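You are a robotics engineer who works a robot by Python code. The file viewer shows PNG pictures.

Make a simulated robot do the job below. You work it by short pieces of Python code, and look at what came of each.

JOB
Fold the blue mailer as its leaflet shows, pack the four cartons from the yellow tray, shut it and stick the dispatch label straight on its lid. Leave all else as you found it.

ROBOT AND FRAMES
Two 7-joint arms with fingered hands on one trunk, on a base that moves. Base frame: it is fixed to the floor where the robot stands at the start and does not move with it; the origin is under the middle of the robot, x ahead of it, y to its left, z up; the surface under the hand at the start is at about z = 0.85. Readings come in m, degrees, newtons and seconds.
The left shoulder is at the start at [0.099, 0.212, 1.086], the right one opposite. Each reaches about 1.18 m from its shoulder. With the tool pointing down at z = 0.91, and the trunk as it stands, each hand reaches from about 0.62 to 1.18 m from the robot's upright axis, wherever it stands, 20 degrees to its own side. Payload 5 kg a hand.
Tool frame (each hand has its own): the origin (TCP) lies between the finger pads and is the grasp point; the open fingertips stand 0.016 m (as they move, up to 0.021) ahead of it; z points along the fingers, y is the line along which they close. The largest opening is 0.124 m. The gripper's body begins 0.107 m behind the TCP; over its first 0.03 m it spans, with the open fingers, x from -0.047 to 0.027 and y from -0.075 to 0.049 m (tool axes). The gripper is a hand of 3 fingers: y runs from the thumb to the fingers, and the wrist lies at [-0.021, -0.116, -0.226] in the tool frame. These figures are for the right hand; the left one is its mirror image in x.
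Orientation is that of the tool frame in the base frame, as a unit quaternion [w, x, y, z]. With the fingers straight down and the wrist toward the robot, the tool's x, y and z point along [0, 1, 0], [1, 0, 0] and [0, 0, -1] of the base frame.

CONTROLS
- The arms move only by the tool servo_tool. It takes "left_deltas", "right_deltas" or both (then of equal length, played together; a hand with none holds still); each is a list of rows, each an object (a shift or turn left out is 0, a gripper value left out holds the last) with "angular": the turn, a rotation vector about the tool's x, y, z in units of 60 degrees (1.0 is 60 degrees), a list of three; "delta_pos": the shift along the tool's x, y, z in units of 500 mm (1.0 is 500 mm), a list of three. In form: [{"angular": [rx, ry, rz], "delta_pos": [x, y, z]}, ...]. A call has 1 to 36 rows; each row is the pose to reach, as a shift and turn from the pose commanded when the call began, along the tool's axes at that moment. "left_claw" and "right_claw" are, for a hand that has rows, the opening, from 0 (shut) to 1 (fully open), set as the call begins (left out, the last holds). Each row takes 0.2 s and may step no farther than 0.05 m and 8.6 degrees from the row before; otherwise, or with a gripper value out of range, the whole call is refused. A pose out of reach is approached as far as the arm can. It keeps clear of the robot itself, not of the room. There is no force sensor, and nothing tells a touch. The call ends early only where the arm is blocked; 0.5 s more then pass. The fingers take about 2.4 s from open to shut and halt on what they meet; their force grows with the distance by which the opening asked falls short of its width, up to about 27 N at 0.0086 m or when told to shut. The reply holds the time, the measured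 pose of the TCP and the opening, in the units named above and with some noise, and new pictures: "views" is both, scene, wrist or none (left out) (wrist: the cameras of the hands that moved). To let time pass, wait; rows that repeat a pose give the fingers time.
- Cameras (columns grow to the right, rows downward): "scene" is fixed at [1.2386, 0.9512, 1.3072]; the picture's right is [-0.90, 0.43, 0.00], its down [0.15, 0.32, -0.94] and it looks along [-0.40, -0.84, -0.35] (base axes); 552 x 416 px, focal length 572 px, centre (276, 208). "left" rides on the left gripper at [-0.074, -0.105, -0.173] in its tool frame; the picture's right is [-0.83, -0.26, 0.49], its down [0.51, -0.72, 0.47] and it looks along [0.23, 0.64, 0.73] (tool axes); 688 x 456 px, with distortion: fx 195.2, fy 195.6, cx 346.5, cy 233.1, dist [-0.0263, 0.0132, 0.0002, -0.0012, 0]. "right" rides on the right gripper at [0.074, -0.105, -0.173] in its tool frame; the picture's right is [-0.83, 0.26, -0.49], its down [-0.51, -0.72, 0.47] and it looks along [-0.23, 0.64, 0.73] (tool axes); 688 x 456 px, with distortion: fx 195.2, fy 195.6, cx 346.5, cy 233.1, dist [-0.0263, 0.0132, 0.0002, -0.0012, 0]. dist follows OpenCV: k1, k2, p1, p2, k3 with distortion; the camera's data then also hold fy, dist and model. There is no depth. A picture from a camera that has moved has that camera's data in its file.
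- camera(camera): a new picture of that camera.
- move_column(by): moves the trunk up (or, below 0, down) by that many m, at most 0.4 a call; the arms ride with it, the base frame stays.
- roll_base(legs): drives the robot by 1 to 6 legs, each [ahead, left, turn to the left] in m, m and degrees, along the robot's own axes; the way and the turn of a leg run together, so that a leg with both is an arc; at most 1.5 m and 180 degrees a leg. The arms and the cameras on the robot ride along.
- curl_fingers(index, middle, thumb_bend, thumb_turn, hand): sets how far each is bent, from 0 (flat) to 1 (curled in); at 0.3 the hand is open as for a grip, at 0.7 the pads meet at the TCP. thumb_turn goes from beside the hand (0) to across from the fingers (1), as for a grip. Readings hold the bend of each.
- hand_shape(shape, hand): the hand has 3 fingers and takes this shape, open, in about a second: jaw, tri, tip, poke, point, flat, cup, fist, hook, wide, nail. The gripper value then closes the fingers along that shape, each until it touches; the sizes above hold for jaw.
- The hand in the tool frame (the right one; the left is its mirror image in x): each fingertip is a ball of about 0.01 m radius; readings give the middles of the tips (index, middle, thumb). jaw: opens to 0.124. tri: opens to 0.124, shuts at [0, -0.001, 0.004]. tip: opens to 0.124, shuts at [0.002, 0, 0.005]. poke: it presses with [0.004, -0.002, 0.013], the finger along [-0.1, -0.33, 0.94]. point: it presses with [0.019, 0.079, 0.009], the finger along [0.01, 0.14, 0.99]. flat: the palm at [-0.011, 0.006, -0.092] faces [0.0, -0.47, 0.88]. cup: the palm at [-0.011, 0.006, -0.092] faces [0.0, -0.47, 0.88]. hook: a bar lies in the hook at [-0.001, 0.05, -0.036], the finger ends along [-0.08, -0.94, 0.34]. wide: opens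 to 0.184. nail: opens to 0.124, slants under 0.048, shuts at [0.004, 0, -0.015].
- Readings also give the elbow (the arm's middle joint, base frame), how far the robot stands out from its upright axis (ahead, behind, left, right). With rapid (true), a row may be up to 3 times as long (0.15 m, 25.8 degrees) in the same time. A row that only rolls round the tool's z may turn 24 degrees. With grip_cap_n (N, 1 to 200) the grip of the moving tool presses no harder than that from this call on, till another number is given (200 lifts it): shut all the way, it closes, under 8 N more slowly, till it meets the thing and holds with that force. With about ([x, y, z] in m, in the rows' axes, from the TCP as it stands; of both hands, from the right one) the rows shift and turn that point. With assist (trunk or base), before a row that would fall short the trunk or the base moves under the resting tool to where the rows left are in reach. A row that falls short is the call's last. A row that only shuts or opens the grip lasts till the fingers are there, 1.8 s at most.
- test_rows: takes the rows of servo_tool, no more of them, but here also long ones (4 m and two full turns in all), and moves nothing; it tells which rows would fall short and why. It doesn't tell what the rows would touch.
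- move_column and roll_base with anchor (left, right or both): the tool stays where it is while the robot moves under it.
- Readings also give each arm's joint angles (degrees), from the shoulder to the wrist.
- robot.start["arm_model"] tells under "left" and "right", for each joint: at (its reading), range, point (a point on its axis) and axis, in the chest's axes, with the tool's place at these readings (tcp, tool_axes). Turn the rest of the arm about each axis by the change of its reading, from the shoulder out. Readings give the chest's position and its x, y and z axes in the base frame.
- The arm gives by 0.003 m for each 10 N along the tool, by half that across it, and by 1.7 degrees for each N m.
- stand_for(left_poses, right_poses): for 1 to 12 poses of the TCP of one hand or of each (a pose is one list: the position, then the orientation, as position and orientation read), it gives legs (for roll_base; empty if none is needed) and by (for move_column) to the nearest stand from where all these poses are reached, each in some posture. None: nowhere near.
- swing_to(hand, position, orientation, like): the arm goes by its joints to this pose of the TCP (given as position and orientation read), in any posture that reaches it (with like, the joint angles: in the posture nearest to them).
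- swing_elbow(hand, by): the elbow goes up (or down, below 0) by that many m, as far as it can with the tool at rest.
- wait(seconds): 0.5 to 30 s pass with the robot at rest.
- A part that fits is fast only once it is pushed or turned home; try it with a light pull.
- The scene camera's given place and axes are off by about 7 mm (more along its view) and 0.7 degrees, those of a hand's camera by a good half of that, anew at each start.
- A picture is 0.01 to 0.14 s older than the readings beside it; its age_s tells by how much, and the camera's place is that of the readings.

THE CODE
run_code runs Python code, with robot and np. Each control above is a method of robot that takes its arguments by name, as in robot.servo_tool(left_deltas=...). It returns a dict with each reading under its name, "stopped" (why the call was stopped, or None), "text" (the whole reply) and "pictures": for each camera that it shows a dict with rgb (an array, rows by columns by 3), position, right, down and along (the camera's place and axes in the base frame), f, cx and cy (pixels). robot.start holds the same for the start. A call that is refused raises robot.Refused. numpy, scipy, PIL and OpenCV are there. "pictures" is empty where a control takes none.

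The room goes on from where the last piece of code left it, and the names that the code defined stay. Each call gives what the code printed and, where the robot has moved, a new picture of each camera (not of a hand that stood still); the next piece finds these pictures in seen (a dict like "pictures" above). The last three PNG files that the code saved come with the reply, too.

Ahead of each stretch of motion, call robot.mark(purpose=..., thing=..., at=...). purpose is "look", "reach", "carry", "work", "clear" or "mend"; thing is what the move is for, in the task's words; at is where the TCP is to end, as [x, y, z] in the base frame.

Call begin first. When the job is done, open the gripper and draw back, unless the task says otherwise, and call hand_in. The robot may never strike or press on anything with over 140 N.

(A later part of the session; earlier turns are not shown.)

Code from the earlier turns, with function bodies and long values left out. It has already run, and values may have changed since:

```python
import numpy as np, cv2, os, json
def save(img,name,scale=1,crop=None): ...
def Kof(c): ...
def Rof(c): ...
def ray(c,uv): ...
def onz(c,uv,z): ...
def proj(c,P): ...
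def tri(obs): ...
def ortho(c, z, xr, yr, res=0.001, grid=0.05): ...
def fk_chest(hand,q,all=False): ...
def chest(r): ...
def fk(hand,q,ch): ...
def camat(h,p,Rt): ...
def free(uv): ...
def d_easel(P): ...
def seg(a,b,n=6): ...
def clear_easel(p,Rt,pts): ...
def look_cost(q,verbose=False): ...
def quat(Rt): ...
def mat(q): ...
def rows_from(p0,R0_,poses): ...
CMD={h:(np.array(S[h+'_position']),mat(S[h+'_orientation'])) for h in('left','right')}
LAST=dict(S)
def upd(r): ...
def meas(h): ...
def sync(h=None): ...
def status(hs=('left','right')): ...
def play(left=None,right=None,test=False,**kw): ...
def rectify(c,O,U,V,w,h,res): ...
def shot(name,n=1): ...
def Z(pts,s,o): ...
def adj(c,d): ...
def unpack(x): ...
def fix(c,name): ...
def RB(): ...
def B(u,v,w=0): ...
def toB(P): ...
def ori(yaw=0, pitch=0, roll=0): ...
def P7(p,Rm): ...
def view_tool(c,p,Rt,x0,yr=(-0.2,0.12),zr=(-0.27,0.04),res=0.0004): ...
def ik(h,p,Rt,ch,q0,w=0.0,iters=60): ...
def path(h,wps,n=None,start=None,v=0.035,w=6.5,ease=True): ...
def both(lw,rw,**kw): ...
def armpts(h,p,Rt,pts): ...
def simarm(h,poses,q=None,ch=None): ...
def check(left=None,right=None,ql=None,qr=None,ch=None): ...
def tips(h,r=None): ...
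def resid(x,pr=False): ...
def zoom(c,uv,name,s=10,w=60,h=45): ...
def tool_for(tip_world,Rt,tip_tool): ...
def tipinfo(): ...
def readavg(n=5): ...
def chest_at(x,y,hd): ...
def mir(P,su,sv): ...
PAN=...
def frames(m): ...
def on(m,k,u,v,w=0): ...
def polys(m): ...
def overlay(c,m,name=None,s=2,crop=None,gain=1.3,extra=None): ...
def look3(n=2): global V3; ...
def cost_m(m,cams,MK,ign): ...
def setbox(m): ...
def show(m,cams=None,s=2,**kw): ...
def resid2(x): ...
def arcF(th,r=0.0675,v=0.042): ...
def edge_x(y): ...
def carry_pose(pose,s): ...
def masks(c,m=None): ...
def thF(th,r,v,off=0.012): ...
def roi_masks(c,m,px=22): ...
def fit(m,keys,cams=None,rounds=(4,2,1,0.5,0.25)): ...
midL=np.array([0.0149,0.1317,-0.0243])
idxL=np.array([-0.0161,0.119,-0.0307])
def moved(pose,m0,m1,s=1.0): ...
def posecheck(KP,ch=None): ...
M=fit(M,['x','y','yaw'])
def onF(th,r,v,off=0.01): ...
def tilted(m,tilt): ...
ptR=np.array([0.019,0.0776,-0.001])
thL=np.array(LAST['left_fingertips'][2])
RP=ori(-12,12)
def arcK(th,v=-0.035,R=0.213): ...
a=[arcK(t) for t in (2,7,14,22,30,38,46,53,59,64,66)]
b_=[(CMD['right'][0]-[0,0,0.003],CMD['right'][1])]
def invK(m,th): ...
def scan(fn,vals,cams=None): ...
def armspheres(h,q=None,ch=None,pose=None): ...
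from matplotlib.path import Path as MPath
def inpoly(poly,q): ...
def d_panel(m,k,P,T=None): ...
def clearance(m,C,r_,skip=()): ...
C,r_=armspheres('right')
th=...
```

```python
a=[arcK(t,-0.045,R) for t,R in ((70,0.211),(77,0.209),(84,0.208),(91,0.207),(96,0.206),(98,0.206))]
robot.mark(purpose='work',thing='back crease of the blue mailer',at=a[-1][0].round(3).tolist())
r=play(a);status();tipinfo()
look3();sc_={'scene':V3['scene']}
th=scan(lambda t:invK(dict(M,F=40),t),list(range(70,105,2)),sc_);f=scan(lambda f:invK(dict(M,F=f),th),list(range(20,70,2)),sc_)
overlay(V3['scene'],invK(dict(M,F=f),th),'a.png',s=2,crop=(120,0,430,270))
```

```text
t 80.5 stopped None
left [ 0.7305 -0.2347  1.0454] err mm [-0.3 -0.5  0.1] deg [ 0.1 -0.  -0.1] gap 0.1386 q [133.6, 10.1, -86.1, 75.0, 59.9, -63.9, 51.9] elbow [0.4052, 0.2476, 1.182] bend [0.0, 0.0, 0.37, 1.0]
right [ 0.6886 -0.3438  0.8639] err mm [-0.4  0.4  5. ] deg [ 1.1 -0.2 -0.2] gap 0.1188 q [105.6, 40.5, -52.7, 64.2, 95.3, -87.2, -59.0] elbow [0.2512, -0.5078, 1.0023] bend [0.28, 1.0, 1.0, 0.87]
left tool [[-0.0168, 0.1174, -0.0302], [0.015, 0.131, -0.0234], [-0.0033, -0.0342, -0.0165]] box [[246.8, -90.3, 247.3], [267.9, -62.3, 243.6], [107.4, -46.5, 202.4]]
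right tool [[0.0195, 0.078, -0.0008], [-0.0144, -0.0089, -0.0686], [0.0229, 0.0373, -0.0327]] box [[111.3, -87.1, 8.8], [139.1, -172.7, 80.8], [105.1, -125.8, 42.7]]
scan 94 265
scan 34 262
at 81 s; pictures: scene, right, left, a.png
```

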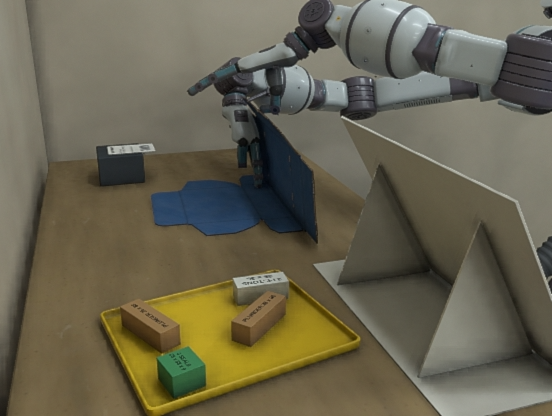

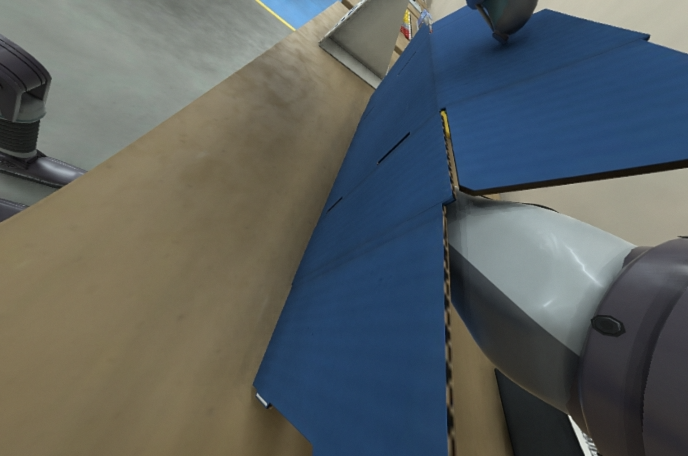

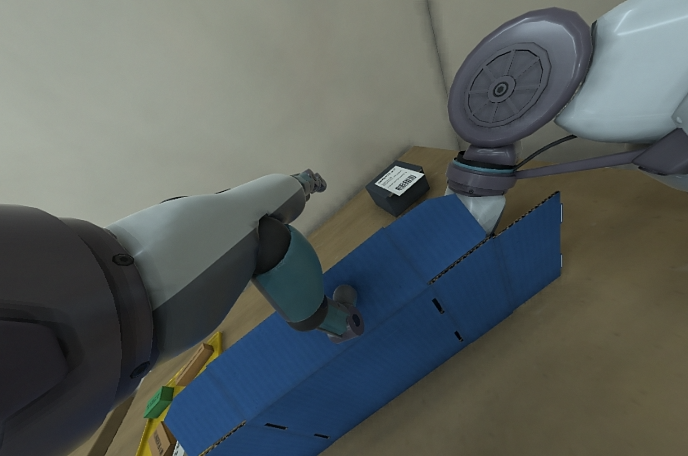

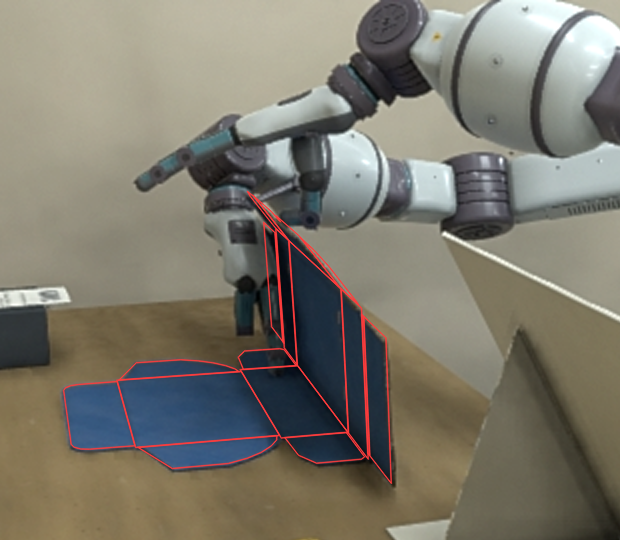

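```python
a=[arcK(t,-0.045,R) for t,R in ((94,0.206),(85,0.207),(74,0.208),(63,0.21),(53,0.212),(45,0.214),(40,0.216))]
robot.mark(purpose='clear',thing='front wall of the blue mailer',at=a[-1][0].round(3).tolist())
r=play(a);status();tipinfo()
look3();sc_={'scene':V3['scene']}
th=scan(lambda t:invK(dict(M,F=30),t),list(range(26,70,1)),sc_);f=scan(lambda f:invK(dict(M,F=f),th),list(range(14,50,2)),sc_)
overlay(V3['scene'],invK(dict(M,F=f),th),'a.png',s=2,crop=(120,0,430,270))
```

```text
t 82.4 stopped None
left [ 0.541  -0.1963  0.9806] err mm [ 0.3 -1.2  0.4] deg [-0.1 -0.2 -0.1] gap 0.1376 q [129.0, 20.4, -85.7, 110.5, 48.6, -78.0, 73.8] elbow [0.3975, 0.3263, 1.1387] bend [0.0, 0.0, 0.37, 1.0]
right [ 0.6881 -0.3435  0.8641] err mm [-0.9  0.7  5.2] deg [ 1.2 -0.4 -0. ] gap 0.1188 q [105.6, 40.5, -52.7, 64.2, 95.4, -87.3, -59.2] elbow [0.2512, -0.5078, 1.0023] bend [0.28, 1.0, 1.0, 0.87]
left tool [[-0.0168, 0.1174, -0.0302], [0.015, 0.131, -0.0234], [-0.003, -0.0334, -0.0161]] box [[53.3, -90.6, 182.9], [74.4, -62.6, 179.1], [-85.0, -46.9, 137.3]]
right tool [[0.0189, 0.0779, 0.0007], [-0.0144, -0.0089, -0.0686], [0.0229, 0.0373, -0.0327]] box [[111.2, -87.2, 7.6], [138.5, -172.7, 81.1], [104.4, -125.7, 42.9]]
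scan 53 376
scan 32 364
at 82 s; pictures: scene, left, a.png
```

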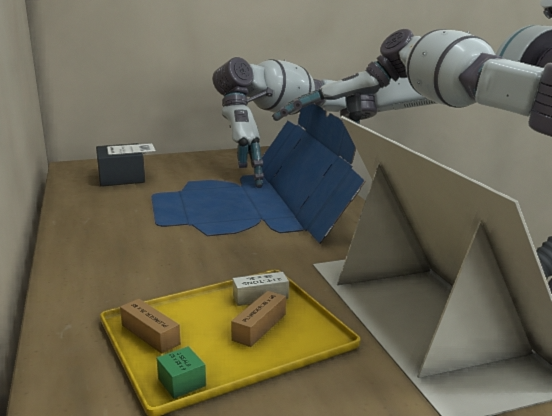

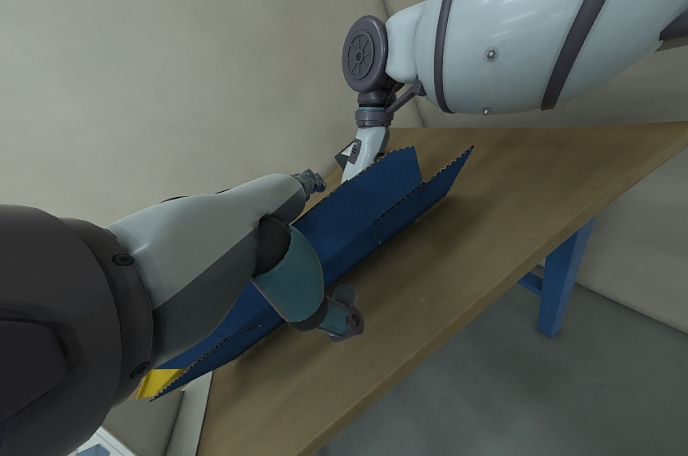

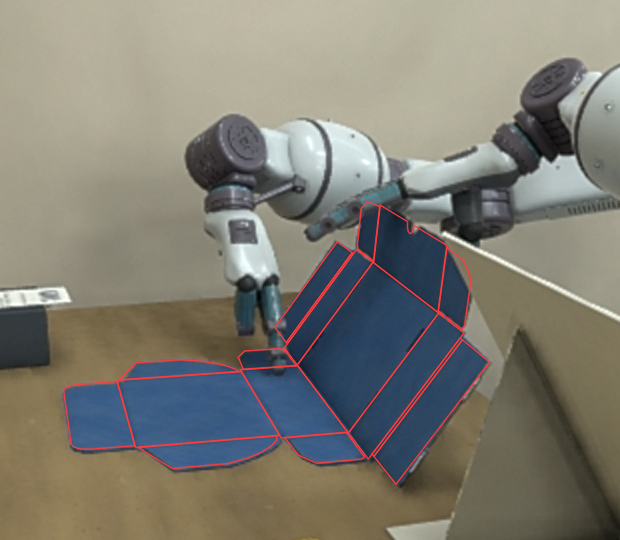

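```python
M['F']=32.;M['K']=55.
idxR=np.array([0.0166,0.1187,-0.0301])
def behindK(th,r,v,off=0.014):
    t=np.radians(th);return B(0.0802+r*np.cos(t)+off*np.sin(t),v,r*np.sin(t)-off*np.cos(t))
Rk=ori(88,24)
rwait=tool_for(behindK(54,0.092,-0.235,0.034),Rk,idxR)
b_=path('right',[(CMD['right'][0]+RB()@np.array([0.008,-0.012,0.045]),ori(86,3)),rwait],v=0.03)
Mi=invK(M,53)
o=simarm('right',b_)
for (q,e,pts,mg,p,Rt) in o: print(round(e,4),round(mg),clearance(Mi,*armspheres('right',q)),(toB(p+Rt@ptR)*1000).round())
play(right=b_+path('right',[tool_for(behindK(54,0.09,-0.09,0.03),Rk,idxR),tool_for(behindK(90,0.088,-0.09),ori(88,20),idxR),tool_for(behindK(135,0.088,-0.09),ori(85,12),idxR)],start=rwait),test=True);
```

```text
0.0 28 (0.051, 'IR', 3) [115. -91.  27.]
0.0 27 (0.067, 'IR', 3) [118. -96.  52.]
0.0 27 (0.074, 'IR', 3) [ 122. -107.   60.]
0.0 26 (0.083, 'IR', 3) [ 128. -125.   63.]
0.0 24 (0.097, 'IR', 3) [ 135. -151.   63.]
0.0 22 (0.112, 'IR', 3) [ 142. -181.   56.]
0.0 18 (0.118, 'IR', 13) [ 149. -211.   43.]
0.0 14 (0.116, 'IR', 13) [ 154. -237.   28.]
0.0189 12 (0.108, 'IR', 13) [ 158. -261.   11.]
right hand would fall short: row 9, 10 (row 9: the arm is stretched; short by 0.025 m and 2.0 degrees; another posture of the arm reaches the last pose; with assist the robot looks for a place from which the rows are in reach)
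right fingertips at the last pose, as now bent (base frame): [[0.597, -0.282, 0.887], [0.6, -0.386, 0.937], [0.58, -0.326, 0.911]]
at 82 s; pictures: scene
```

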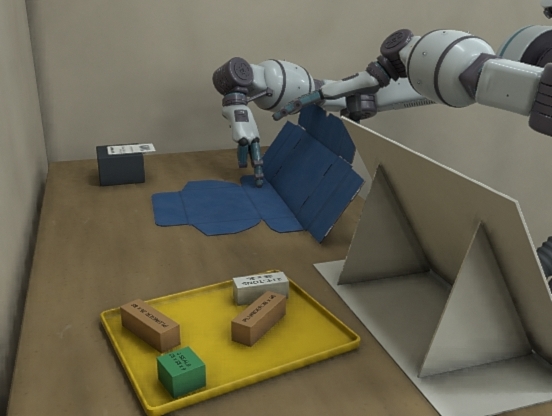

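```python
rmid=tool_for(B(0.14,-0.19,0.065),ori(86,8),ptR)
b_=path('right',[(CMD['right'][0]+RB()@np.array([0.006,-0.01,0.04]),ori(86,0)),rmid],v=0.03)
robot.mark(purpose='clear',thing='back wall of the blue mailer',at=rmid[0].round(3).tolist())
r=play(right=b_)
r=robot.curl_fingers(hand='right',index=0.0);upd(r);status(('right',));tipinfo()
Rk=ori(87,22)
rwait=tool_for(behindK(54,0.098,-0.182,0.030),Rk,idxR)
cL=np.array([0.0,0.06,-0.065])
def tipK(ang,Rt,v=-0.05,R=0.222):
    t=np.radians(ang);return tool_for(B(0.0802-R*np.cos(t),v,R*np.sin(t)),Rt,cL)
print(toB(CMD['left'][0]+CMD['left'][1]@cL))
a=[tipK(t,ori(-12,p),R=R) for t,p,R in((66,12,0.228),(61,11,0.224),(55,10,0.222),(48,8,0.222),(41,6,0.222),(35,4,0.222),(31,3,0.222))]
b_=path('right',[rwait],n=4)
check(a,b_);play(a,b_,test=True)
for p,Rt in a: print((toB(p+Rt@thL)*1000).round(),(toB(p+Rt@midL)*1000).round())
```

```text
t 86.0 stopped None
right [ 0.6966 -0.4478  0.9062] err mm [0.5 1.2 1. ] deg [-0.1  0.2  0. ] gap 0.0558 q [108.4, 41.5, -46.3, 47.7, 102.4, -93.7, -73.5] elbow [0.2547, -0.5204, 1.0249] bend [0.09, 1.0, 1.0, 0.87]
left tool [[-0.0168, 0.1174, -0.0302], [0.015, 0.131, -0.0234], [-0.003, -0.0334, -0.0161]] box [[54.2, -90.0, 181.7], [75.3, -62.0, 177.9], [-84.2, -45.9, 136.7]]
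right tool [[0.0153, 0.1063, -0.0156], [-0.0144, -0.0089, -0.0686], [0.0229, 0.0373, -0.0327]] box [[145.8, -162.6, 84.2], [167.1, -285.7, 120.9], [133.3, -232.6, 91.7]]
[-0.00552345 -0.0598028   0.20422787]
left n 7 err 0.0 margin 21 easel 0.226 @ 6 wall 0.608 table 0.141 q end [119.  22. -83. 123.  48. -90.  78.] elbow [0.39 0.34 1.06]
right n 7 err 0.0 margin 17 easel 0.548 @ 0 wall 0.145 table 0.069 q end [106.  34. -30.  26.  99. -98. -90.] elbow [ 0.28 -0.47  1.  ]
arm-arm 0.144 @ 6
every row is in reach
left fingertips at the last pose, as now bent (base frame): [[0.531, -0.222, 0.933], [0.555, -0.199, 0.928], [0.398, -0.15, 0.912]]
right fingertips at the last pose, as now bent (base frame): [[0.722, -0.374, 0.897], [0.718, -0.504, 0.904], [0.696, -0.44, 0.888]]
[-92. -35. 143.] [ 67. -52. 183.]
[-109.  -35.  132.] [ 51. -52. 170.]
[-129.  -35.  119.] [ 32. -52. 154.]
[-152.  -34.  105.] [ 10. -51. 135.]
[-173.  -34.   89.] [-10. -51. 113.]
[-190.  -33.   74.] [-26. -51.  92.]
[-199.  -33.   62.] [-35. -51.  77.]
at 86 s; pictures: scene, right
```

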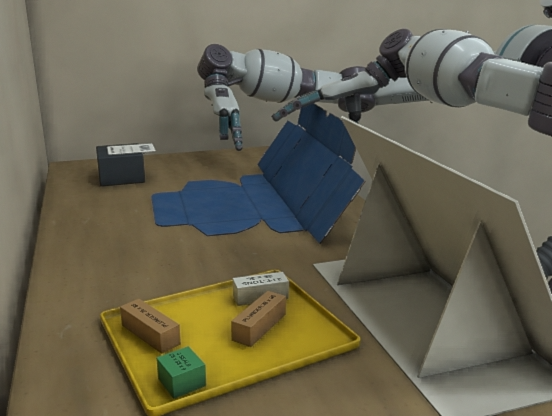

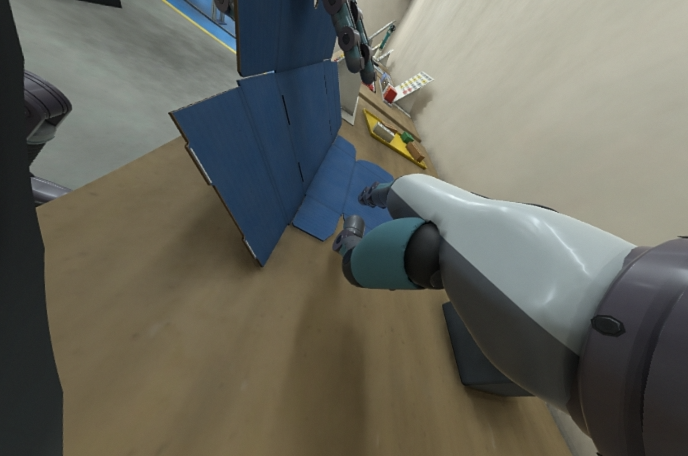

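```python
robot.mark(purpose='work',thing='blue mailer (lay the base down, back wall up)',at=a[-1][0].round(3).tolist())
r=play(a+[a[-1]],b_);status();tipinfo()
look3();M['K']=55;M=fit(M,['x','y','yaw','K','lid'],{k:V3[k] for k in('scene','right')});setbox(M)
overlay(V3['scene'],M,'a.png',s=3,crop=(120,0,430,270))
```

```text
t 88.1 stopped None
left [ 0.4307 -0.1612  0.898 ] err mm [ 0.9 -1.2 -0.3] deg [ 0.  -0.1 -0.1] gap 0.1377 q [124.8, 22.4, -88.4, 122.9, 51.0, -85.0, 81.8] elbow [0.3961, 0.3443, 1.1054] bend [0.0, 0.0, 0.37, 1.0]
right [ 0.714  -0.4678  0.8435] err mm [ 1.2 -1.4  2.2] deg [-0.2  0.2  0.1] gap 0.0571 q [108.0, 35.6, -42.7, 26.0, 109.5, -96.0, -90.8] elbow [0.2782, -0.4799, 1.0141] bend [0.07, 1.0, 1.0, 0.87]
left tool [[-0.0168, 0.1174, -0.0302], [0.015, 0.131, -0.0234], [-0.003, -0.0334, -0.0161]] box [[-54.7, -79.9, 82.4], [-34.4, -51.7, 76.4], [-198.3, -35.1, 60.3]]
right tool [[0.0149, 0.1072, -0.0173], [-0.0144, -0.0089, -0.0686], [0.0229, 0.0373, -0.0327]] box [[164.8, -188.8, 47.3], [187.7, -317.0, 51.9], [153.2, -259.0, 35.7]]
fit 6820 {'x': 0.6055, 'y': -0.1573, 'yaw': -13.4, 'K': 46.0, 'lid': -3.0}
at 88 s; pictures: scene, right, left, a.png
```

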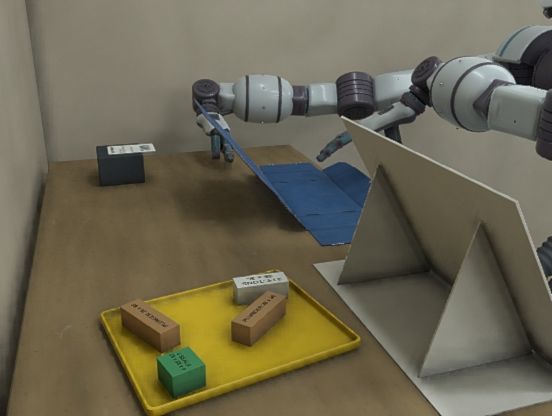

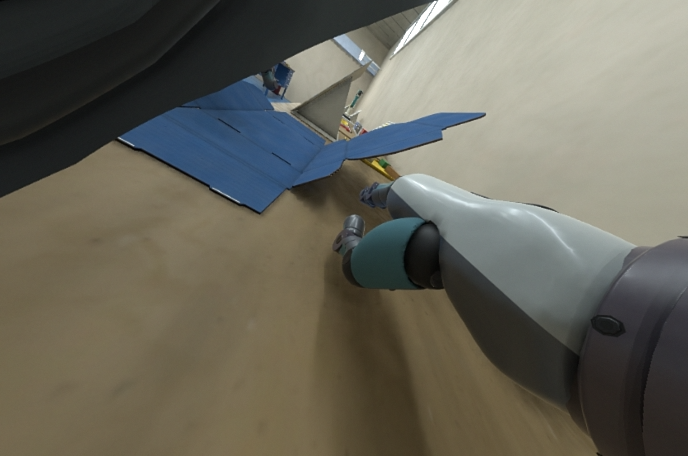

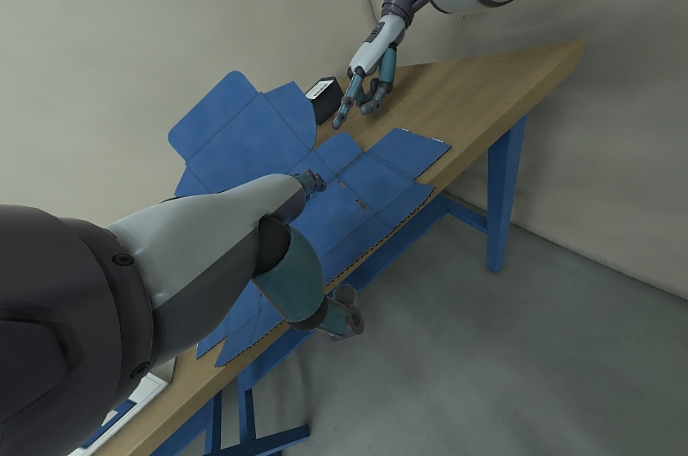

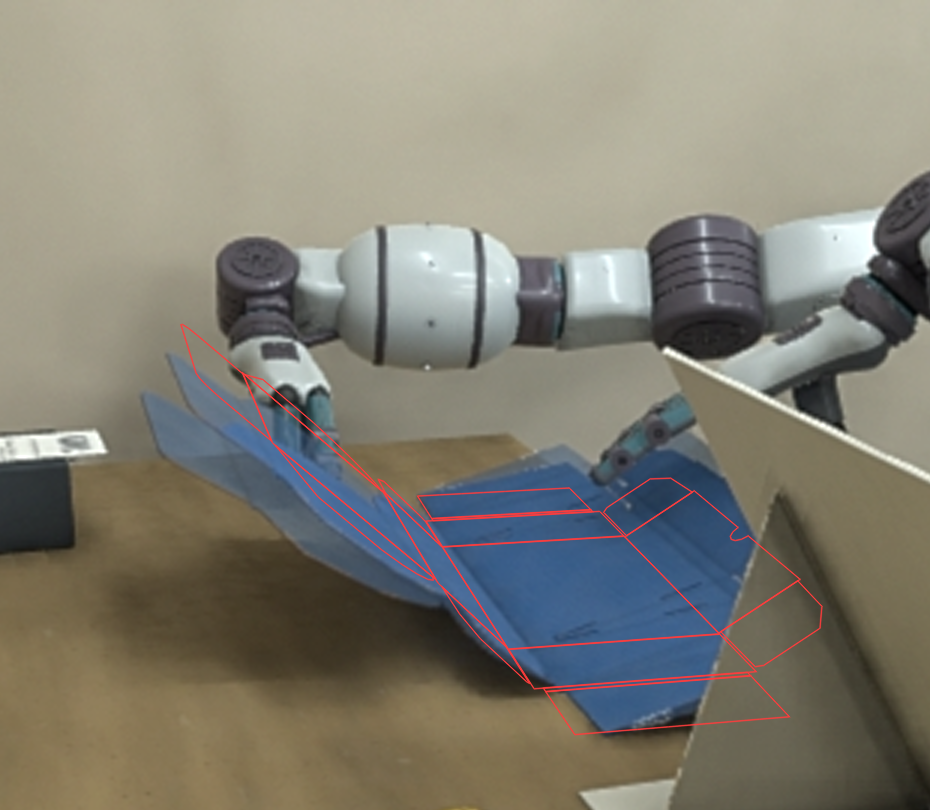

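```python
look3();M.update(K=52,lid=0,x=0.6,y=-0.156,yaw=-11.6);M=fit(M,['x','y','yaw','K','lid']);setbox(M)
overlay(V3['left'],M,'a.png',s=2,crop=(140,40,500,400))
```

```text
fit 5113 {'x': 0.5975, 'y': -0.155, 'yaw': -11.8, 'K': 51.0, 'lid': 0.0}
at 88 s; pictures: a.png
```

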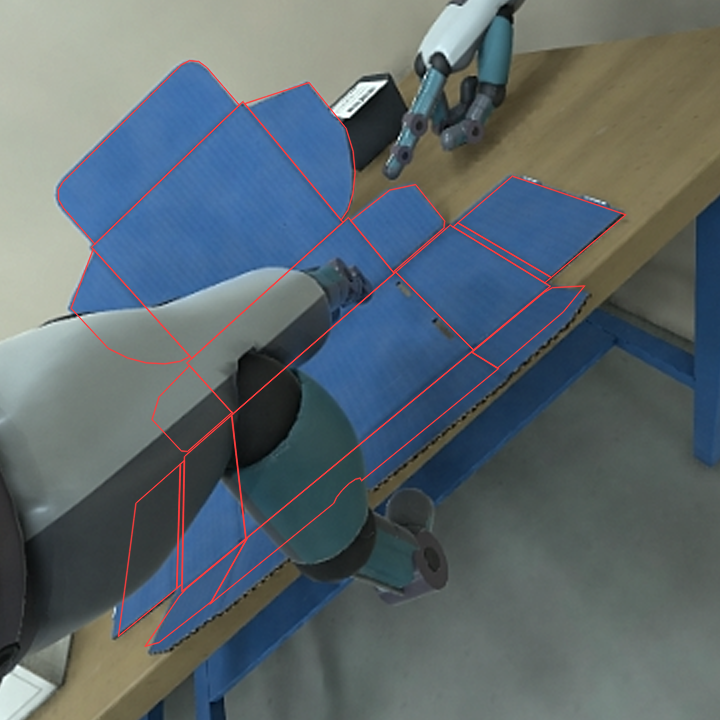

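```python
M['F']=18.
robot.mark(purpose='reach',thing='back wall of the blue mailer',at=B(0.15,-0.21,0.0).round(3).tolist())
r=robot.curl_fingers(hand='right',index=0.0);upd(r);print(LAST['right_fingertips'],LAST['right_bend'])
RH=ori(-8,-13,15);print((RH@midL)[2],(RH@idxL)[2],(RH@thL)[2])
lw=[tool_for(B(-0.01,-0.05,0.03),ori(-9,-9,10),midL),tool_for(B(-0.003,-0.05,-0.004),RH,midL)]
rw=[tool_for(behindK(51,0.082,-0.14,0.032),Rk,idxR),tool_for(behindK(51,0.079,-0.095,0.024),Rk,idxR)]
a,b_=both(lw,rw,v=0.018,w=4);check(a,b_)
r=play(a,b_);status();tipinfo()
```

```text
[[0.0149, 0.1072, -0.0173], [-0.0144, -0.0089, -0.0686], [0.0229, 0.0373, -0.0327]] [0.07, 1.0, 1.0, 0.87]
-0.001889754978045691 -0.0011301298129846326 0.023452119350264762
left n 7 err 0.0 margin 20 easel 0.226 @ 6 wall 0.535 table 0.129 q end [127.  11. -94. 106.  65. -95.  75.] elbow [0.41 0.25 1.12]
right n 7 err 0.0 margin 19 easel 0.489 @ 6 wall 0.153 table 0.022 q end [ 97.  36. -33.  47. 104. -89. -79.] elbow [ 0.26 -0.48  0.94]
arm-arm 0.134 @ 6
t 91.9 stopped None
left [ 0.454  -0.174   0.8541] err mm [ 0.9 -1.   4.2] deg [-1.1 -2.9  0.5] gap 0.1412 q [127.0, 10.9, -93.6, 107.1, 61.6, -95.9, 77.0] elbow [0.4101, 0.2497, 1.1176] bend [0.0, 0.0, 0.37, 1.0]
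right [ 0.7152 -0.3792  0.8281] err mm [ 0.5 -1.1  2.2] deg [-0.3  0.   0.1] gap 0.0568 q [99.4, 37.6, -41.3, 46.2, 111.1, -86.7, -79.6] elbow [0.2515, -0.4947, 0.9572] bend [0.07, 1.0, 1.0, 0.87]
left tool [[-0.0179, 0.1214, -0.0335], [0.0136, 0.1321, -0.0258], [-0.003, -0.0334, -0.0161]] box [[-14.5, -82.9, 9.4], [-1.5, -51.3, 8.4], [-167.5, -52.8, 22.2]]
right tool [[0.0149, 0.1072, -0.0173], [-0.0144, -0.0089, -0.0686], [0.0229, 0.0373, -0.0327]] box [[150.6, -101.6, 31.9], [173.8, -229.7, 36.5], [139.2, -171.8, 20.3]]
at 92 s; pictures: scene, right, left
```

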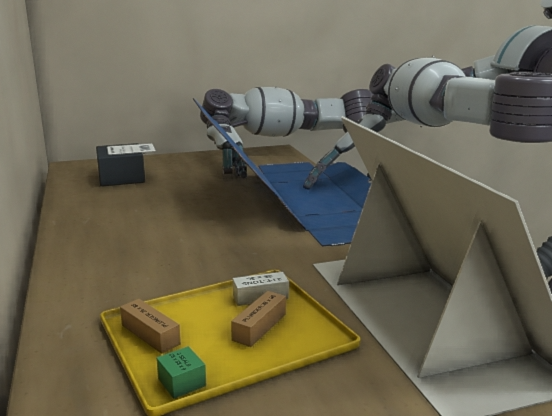

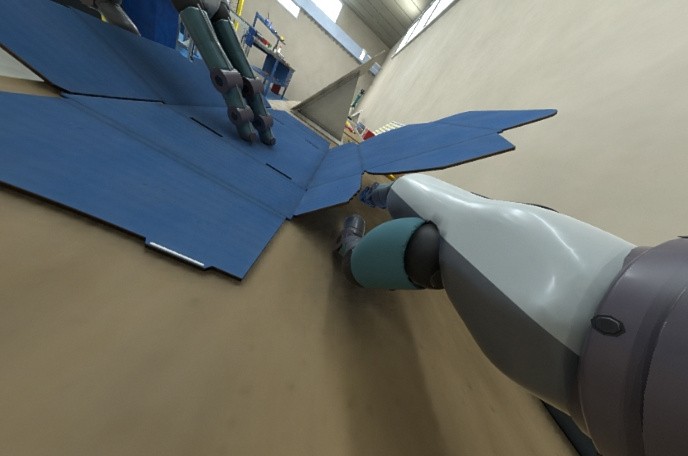

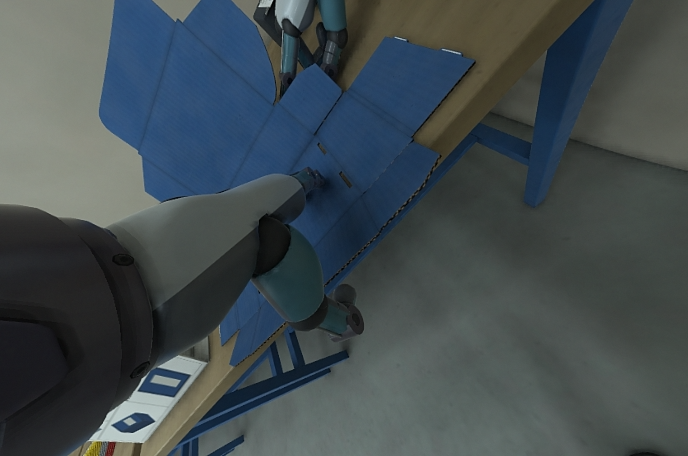

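```python
idxR=np.array(LAST['right_fingertips'][0])
def pushK(th,r,p,y): return tool_for(behindK(th,r,-0.092,0.012),ori(y,p),idxR)
b_=[pushK(*x) for x in((48,0.079,22,87),(56,0.081,22,87),(66,0.083,21,88),(77,0.084,18,89),(88,0.085,14,90),(99,0.085,11,91),(109,0.085,8,92),(118,0.085,6,92),(125,0.085,5,92),(129,0.085,5,92))]
a=[(CMD['left'][0]-[0,0,0.003],CMD['left'][1])]
check(a,b_)
print(clearance(dict(M,K=129),*armspheres('left')))
robot.mark(purpose='work',thing='back wall of the blue mailer',at=b_[-1][0].round(3).tolist())
r=play(a,b_);status();tipinfo()
look3();M.update(K=122);M=fit(M,['x','y','yaw','K','lid'],{k:V3[k] for k in('scene','right')});setbox(M)
overlay(V3['scene'],M,'a.png',s=3,crop=(200,20,430,270))
```

```text
left n 10 err 0.0 margin 20 easel 0.225 @ 0 wall 0.535 table 0.126 q end [127.  11. -94. 105.  64. -95.  75.] elbow [0.41 0.25 1.12]
right n 10 err 0.0 margin 25 easel 0.448 @ 9 wall 0.172 table 0.029 q end [102.  51. -50.  77. 108. -87. -61.] elbow [ 0.19 -0.57  1.  ]
arm-arm 0.088 @ 9
(0.05, 'lid', 14)
t 94.4 stopped None
left [ 0.4564 -0.1744  0.8534] err mm [ 3.3 -1.4  6.5] deg [-1.5 -3.6  1.2] gap 0.1388 q [126.8, 10.9, -93.7, 107.1, 60.7, -95.8, 78.0] elbow [0.4086, 0.2507, 1.1183] bend [0.0, 0.0, 0.37, 1.0]
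right [ 0.612  -0.3598  0.9003] err mm [ 1.3 -1.1  1.3] deg [-0.2 -0.1 -0.5] gap 0.0587 q [99.0, 49.2, -44.8, 76.7, 104.5, -89.5, -60.2] elbow [0.1899, -0.5602, 0.9833] bend [0.05, 1.0, 1.0, 0.87]
left tool [[-0.0189, 0.119, -0.0314], [0.0093, 0.1326, -0.0243], [-0.003, -0.0334, -0.0161]] box [[-14.5, -81.6, 8.6], [0.8, -53.4, 6.9], [-165.3, -53.0, 21.1]]
right tool [[0.0169, 0.1095, -0.0206], [-0.0144, -0.0089, -0.0686], [0.0229, 0.0373, -0.0327]] box [[36.4, -90.6, 78.0], [70.7, -211.8, 115.9], [32.2, -163.7, 84.0]]
fit 3260 {'x': 0.5973, 'y': -0.1545, 'yaw': -11.4, 'K': 120.0, 'lid': 5.0}
at 95 s; pictures: scene, right, left, a.png
```

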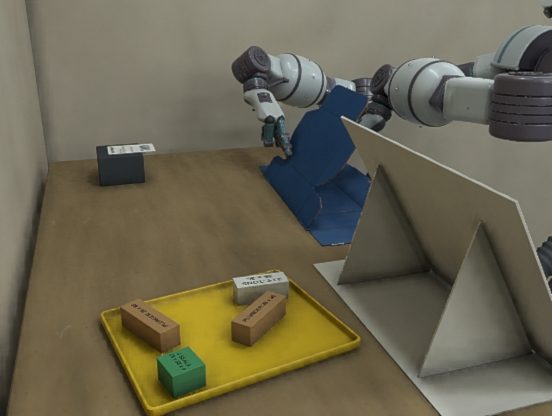

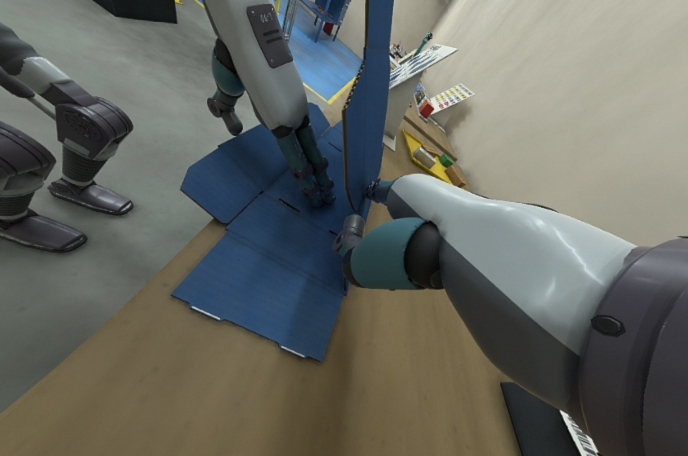

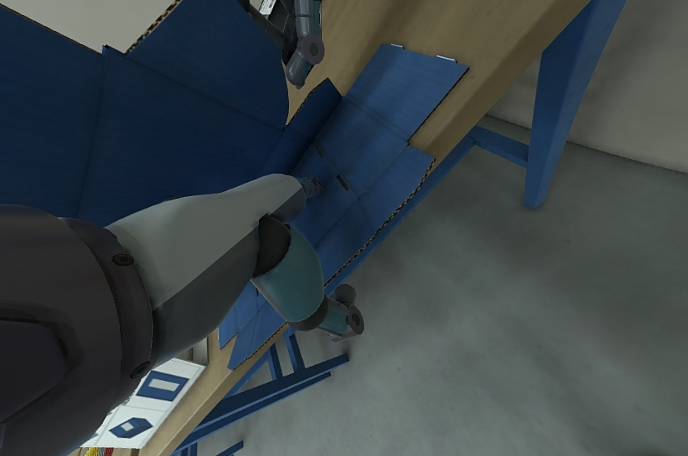

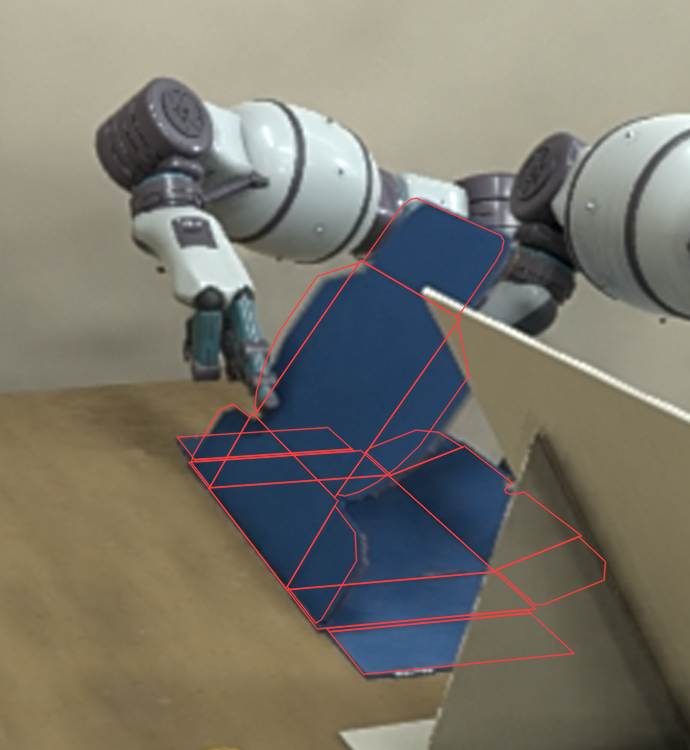

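```python
b_=[pushK(*x) for x in((133,0.085,5,92),(136,0.085,5,92),(133,0.085,5,92),(122,0.085,5,92),(108,0.085,6,92),(95,0.086,7,91),(84,0.088,8,90),(76,0.09,8,89))]
robot.mark(purpose='work',thing='back wall of the blue mailer',at=b_[-1][0].round(3).tolist())
r=play(right=b_);status()
look3();M.update(K=90,lid=0,WR=12);M=fit(M,['K','lid','WR','x','y','yaw'],{k:V3[k] for k in('scene','right','left')});setbox(M)
overlay(V3['scene'],M,'a.png',s=3,crop=(200,20,430,270))
```

```text
t 96.9 stopped None
left [ 0.4564 -0.1747  0.8507] err mm [ 3.3 -1.7  3.8] deg [-1.3 -2.5  0.9] gap 0.1438 q [126.7, 10.9, -93.4, 106.7, 61.7, -95.7, 76.9] elbow [0.4088, 0.2511, 1.1171] bend [0.0, 0.0, 0.38, 1.0]
right [ 0.6834 -0.3715  0.9068] err mm [0.7 0.2 2.4] deg [-0.1  0.2 -0. ] gap 0.0671 q [105.1, 41.5, -45.9, 59.5, 103.2, -91.2, -66.4] elbow [0.2456, -0.5182, 1.0027] bend [0.0, 1.0, 1.0, 0.87]
fit 5043 {'K': 82.0, 'lid': 5.0, 'WR': 4.0, 'x': 0.5968, 'y': -0.1552, 'yaw': -10.7}
at 97 s; pictures: scene, right, left, a.png
```

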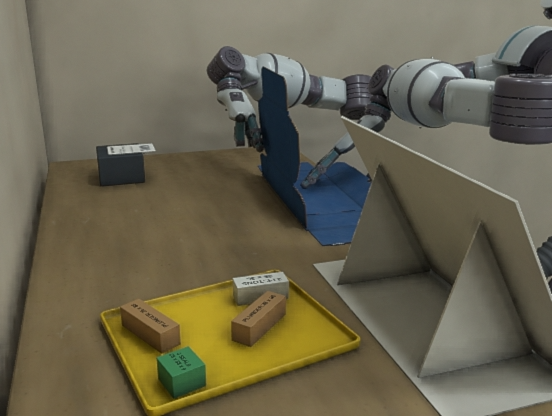

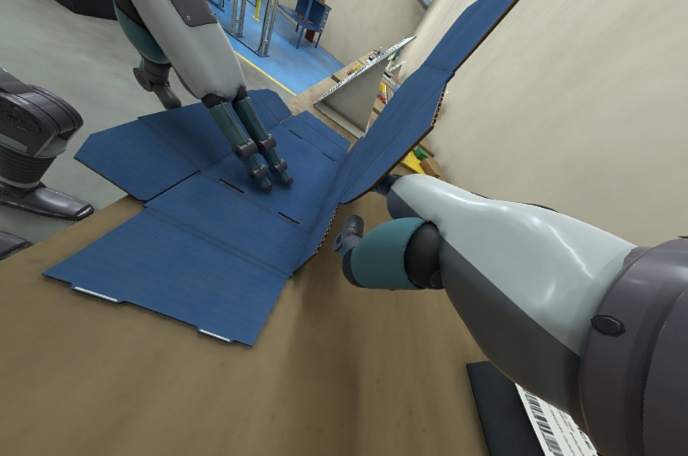

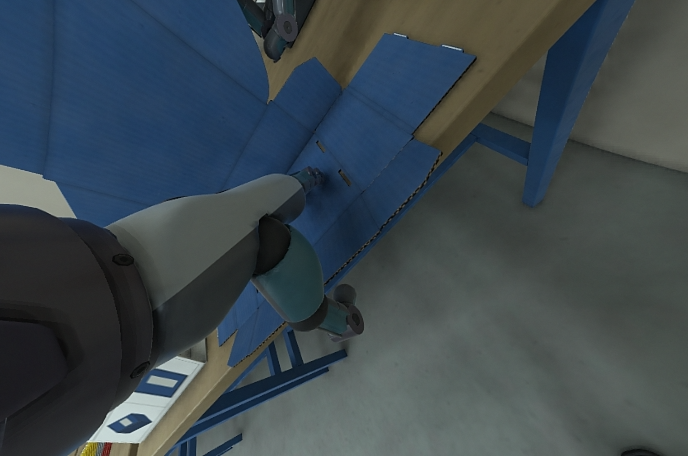

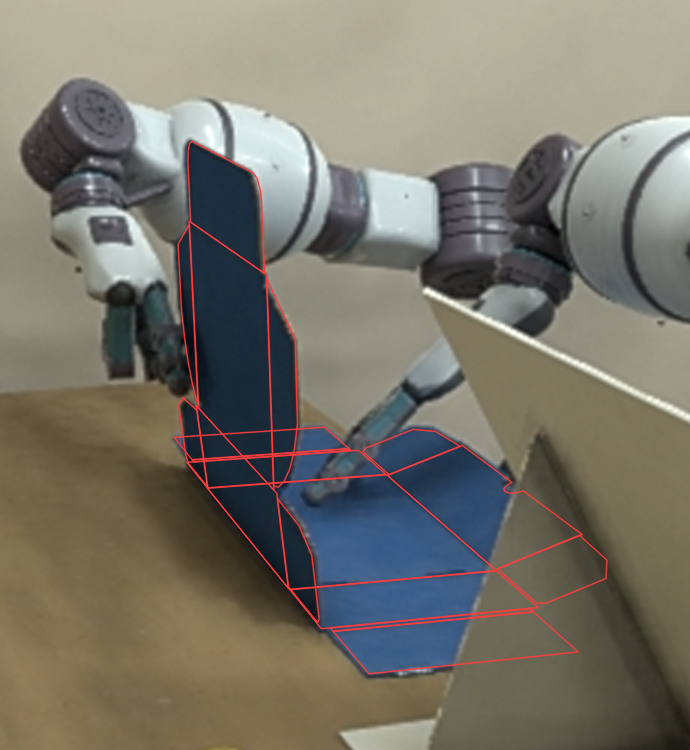

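```python
RH2=ori(-8,-9,15)
lh=tool_for(CMD['left'][0]+CMD['left'][1]@midL,RH2,midL)
for K_ in(135,143): print(K_,clearance(dict(M,K=K_),*armspheres('left',pose=(lh[0]+[0,0,0.006],ori(-8,-12,15)))))
b_=[pushK(*x) for x in((88,0.083,7,91),(103,0.082,6,92),(118,0.081,5,92),(131,0.08,5,92),(141,0.08,5,92),(148,0.08,5,92),(150,0.08,5,92))]
a=path('left',[lh],n=3)
check(a,b_)
robot.mark(purpose='work',thing='back wall of the blue mailer',at=b_[-1][0].round(3).tolist())
r=play(a,b_);status()
look3();m=fit(dict(M,K=140,lid=3,WR=10),['K','lid'],{k:V3[k] for k in('scene','right')})
overlay(V3['scene'],m,'a.png',s=3,crop=(200,60,430,270))
```

```text
135 (0.008, 'T', 9)
143 (-0.016, 'T', 10)
left n 7 err 0.0 margin 20 easel 0.223 @ 6 wall 0.536 table 0.115 q end [126.  11. -94. 108.  59. -95.  77.] elbow [0.41 0.25 1.11]
right n 7 err 0.0 margin 23 easel 0.446 @ 6 wall 0.163 table 0.068 q end [ 99.  52. -51.  79. 109. -85. -62.] elbow [ 0.17 -0.58  0.99]
arm-arm 0.073 @ 6
t 98.8 stopped None
left [ 0.4565 -0.1763  0.8443] err mm [ 3.3 -3.1  6.4] deg [-1.2 -3.6  0.3] gap 0.1387 q [126.5, 11.0, -95.2, 109.4, 56.4, -95.4, 80.1] elbow [0.4093, 0.2497, 1.1168] bend [0.0, 0.0, 0.37, 1.0]
right [ 0.5953 -0.3564  0.8781] err mm [ 0.2 -1.3  2.3] deg [ 0.2  0.  -0.4] gap 0.0696 q [96.5, 51.0, -45.4, 79.6, 106.0, -87.5, -61.1] elbow [0.1742, -0.5695, 0.9753] bend [0.0, 1.0, 1.0, 0.87]
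fit 5044 {'K': 132.5, 'lid': 8.0}
at 99 s; pictures: scene, right, left, a.png
```

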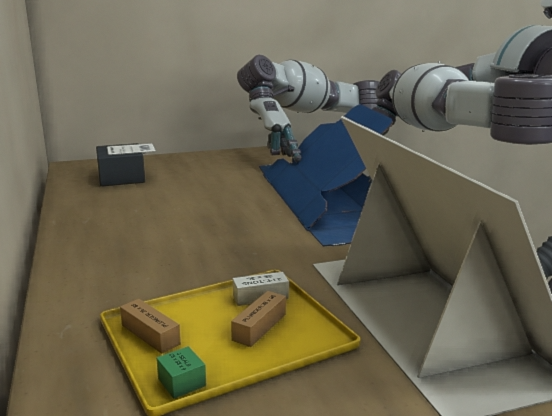

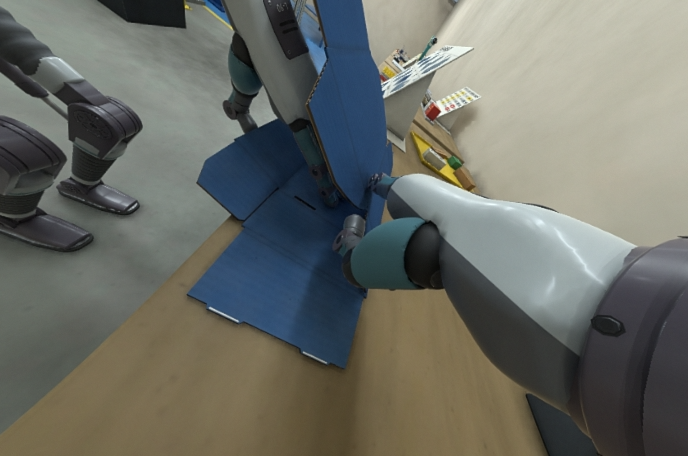

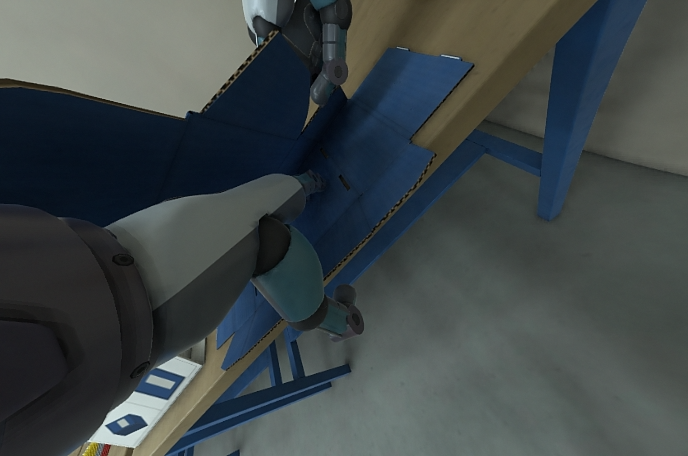

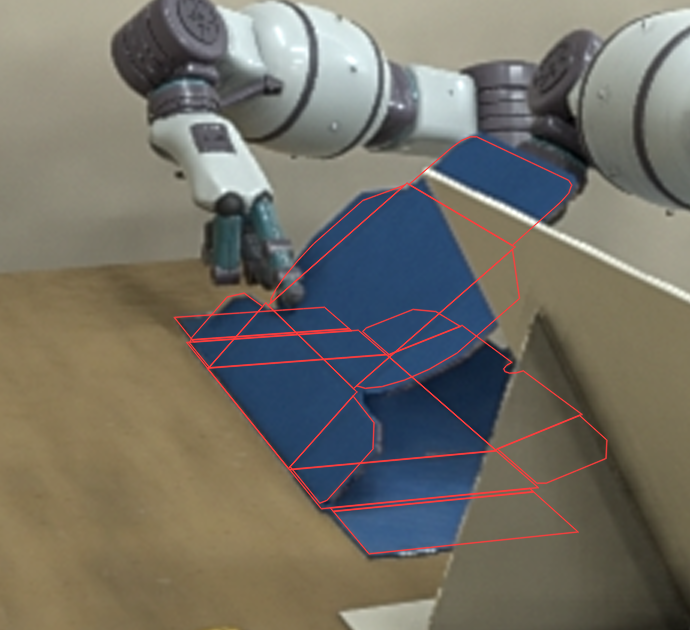

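```python
b_=[pushK(*x) for x in((154,0.077,5,92),(157,0.076,5,92),(154,0.077,5,92),(142,0.08,5,92),(127,0.082,5,92),(112,0.084,6,92),(98,0.086,7,91),(86,0.088,8,90),(78,0.09,8,89))]
robot.mark(purpose='work',thing='back wall of the blue mailer',at=b_[-1][0].round(3).tolist())
r=play(right=b_);status()
look3();M.update(K=90,lid=0,WR=10);M=fit(M,['K','lid','WR','x','y','yaw'],{k:V3[k] for k in('scene','right')});setbox(M)
overlay(V3['scene'],M,'a.png',s=3,crop=(200,50,430,270))
```

```text
t 101.1 stopped None
left [ 0.4576 -0.1768  0.845 ] err mm [ 4.4 -3.6  7.1] deg [-1.5 -3.4 -0. ] gap 0.1377 q [126.4, 11.2, -95.1, 109.3, 56.4, -94.9, 79.8] elbow [0.4111, 0.2527, 1.1156] bend [0.0, 0.01, 0.37, 1.0]
right [ 0.6816 -0.3718  0.9068] err mm [-0.3 -1.   1.3] deg [0.1 0.1 0.3] gap 0.0662 q [105.0, 41.5, -46.0, 59.1, 103.7, -91.6, -67.6] elbow [0.2474, -0.5169, 1.0029] bend [0.0, 1.0, 1.0, 0.87]
fit 3219 {'K': 98.0, 'lid': 0.0, 'WR': 2.0, 'x': 0.5935, 'y': -0.1537, 'yaw': -10.9}
at 101 s; pictures: scene, right, a.png
```

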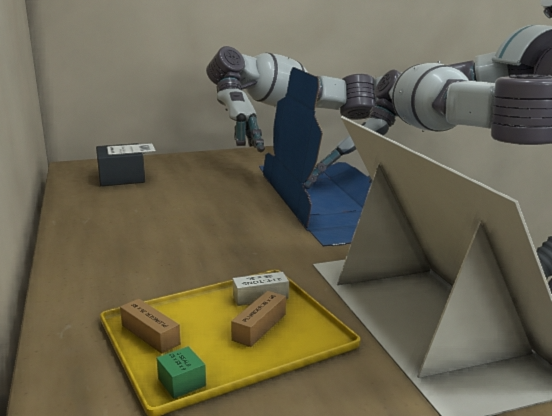

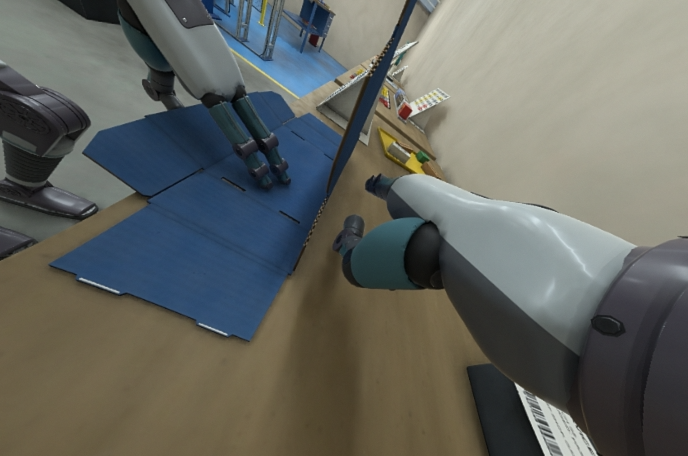

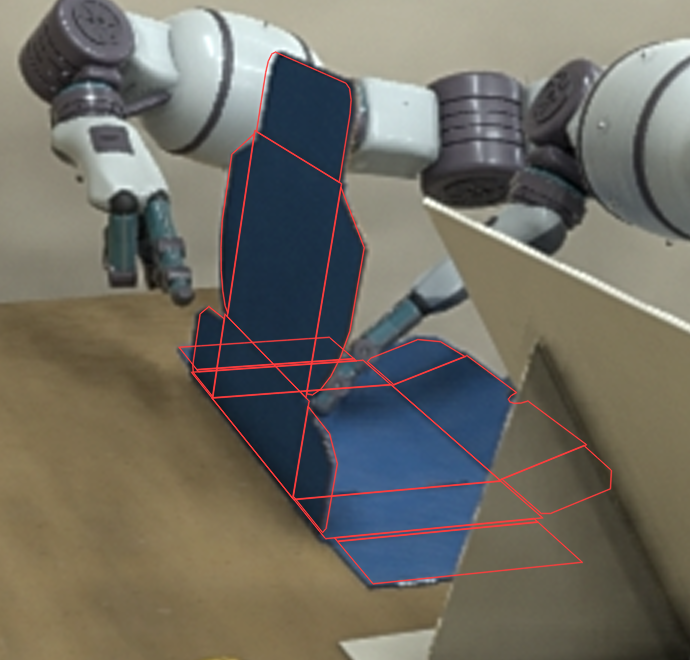

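```python
idxR=np.array(LAST['right_fingertips'][0]);print(idxR)
RHr=ori(76,-12)
rw=[tool_for(B(0.112,-0.185,0.095),ori(87,6),idxR),tool_for(B(0.07,-0.215,0.10),ori(82,2),idxR),tool_for(B(0.025,-0.17,0.085),ori(78,-5),idxR),tool_for(B(0.02,-0.07,0.035),RHr,idxR),tool_for(B(0.02,-0.06,-0.001),RHr,idxR)]
b_=path('right',rw,v=0.03,w=6)
lw=[tool_for(B(-0.005,-0.03,0.035),ori(-8,-8,8),midL),tool_for(B(0.03,0.045,0.058),ori(-5,-6,0),midL)]
a=path('left',lw,n=len(b_)-4);a+=[a[-1]]*4
a+=path('left',[tool_for(B(0.0725,0.045,0.06),ori(-5,-6,0),midL)],n=4,start=a[-1])
res=check(a,b_)
def fingerspheres(h,pose,tp=None):
    p,Rt=pose;sg=1 if h=='right' else -1;tp=np.array(tp if tp is not None else LAST[h+'_fingertips'])
    P=[tp[0],tp[1],tp[2],(tp[0]+[0.012*sg,0.042,-0.098])/2,(tp[1]+[-0.018*sg,0.042,-0.098])/2,(tp[2]+[0,-0.035,-0.09])/2]
    return np.array(P)@Rt.T+p,np.array([0.01,0.01,0.01,0.013,0.013,0.014])
def sweep(h,poses,m,skip=('base',),tp=None):
    out=[]
    for i,(q,e,pts,mg,p,Rt) in enumerate(simarm(h,poses)):
        C,r_=armspheres(h,q);C2,r2=fingerspheres(h,(p,Rt),tp);mm=m[i] if isinstance(m,list) else m
        out.append(clearance(mm,np.r_[C,C2],np.r_[r_,r2],skip))
    print(h,out)
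sweep('right',b_,M);sweep('left',a,M)
```

```text
[ 0.0153  0.1182 -0.0288]
left n 18 err 0.0 margin 20 easel 0.209 @ 17 wall 0.544 table 0.124 q end [120.  26. -81. 108.  59. -87.  68.] elbow [0.38 0.38 1.08]
right n 18 err 0.0 margin 21 easel 0.421 @ 13 wall 0.112 table 0.087 q end [103.  55. -61.  93.  93. -81. -35.] elbow [ 0.16 -0.59  1.01]
arm-arm 0.102 @ 17
right [(0.037, 'eKR', 19), (0.042, 'WR', 17), (0.042, 'WR', 17), (0.042, 'eKR', 17), (0.039, 'eKR', 17), (0.041, 'eKR', 17), (0.039, 'eKR', 17), (0.037, 'WR', 17), (0.033, 'WR', 20), (0.007, 'WR', 14), (0.007, 'WR', 14), (0.01, 'WR', 14), (0.012, 'WR', 14), (0.01, 'SR', 19)]
left [(0.008, 'F', 19), (0.009, 'F', 19), (0.016, 'F', 19), (0.023, 'F', 19), (0.028, 'F', 19), (0.031, 'F', 19), (0.032, 'F', 19), (0.034, 'F', 19), (0.035, 'F', 19), (0.033, 'K', 18), (0.033, 'K', 18), (0.033, 'K', 18), (0.033, 'K', 18), (0.033, 'K', 18), (0.025, 'K', 18), (0.012, 'K', 18), (-0.001, 'K', 18), (-0.009, 'K', 18)]
at 101 s; pictures: none, as the robot has not moved
```

```python
robot.mark(purpose='work',thing='back wall of the blue mailer (set upright)',at=a[-1][0].round(3).tolist())
r=play(a,b_);status();tipinfo()
look3();M.update(K=90);M=fit(M,['K','lid','x','y','yaw'],{k:V3[k] for k in('scene','right')});setbox(M)
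m=fit(M,['F'],{'right':V3['right']})
overlay(V3['right'],M,'a.png',s=2,crop=(20,0,520,400))
```

```text
t 105.2 stopped None
left [ 0.541  -0.1025  0.9017] err mm [ 0.3 -1.5  0.1] deg [-0.  -0.1  0. ] gap 0.1376 q [125.1, 26.6, -86.5, 108.0, 61.9, -82.4, 70.4] elbow [0.383, 0.3782, 1.111] bend [0.0, 0.01, 0.37, 1.0]
right [ 0.5654 -0.3354  0.852 ] err mm [ 0.9 -2.2  4.6] deg [ 1.3 -0.6 -0.2] gap 0.067 q [97.5, 53.7, -52.1, 93.2, 89.9, -83.9, -35.4] elbow [0.1626, -0.5829, 0.9858] bend [0.0, 1.0, 1.0, 0.87]
left tool [[-0.0155, 0.1195, -0.0298], [0.0149, 0.1302, -0.0233], [-0.003, -0.0334, -0.0161]] box [[58.9, 14.4, 67.1], [71.5, 43.8, 59.5], [-93.0, 40.1, 69.1]]
right tool [[0.0158, 0.1194, -0.0311], [-0.0144, -0.0089, -0.0686], [0.0229, 0.0373, -0.0327]] box [[21.5, -60.5, 8.6], [21.7, -183.5, 69.1], [-5.0, -136.7, 25.3]]
fit 2184 {'K': 90.0, 'lid': -6.0, 'x': 0.5958, 'y': -0.1507, 'yaw': -11.7}
fit 579 {'F': 26.0}
at 105 s; pictures: scene, right, left, a.png
```

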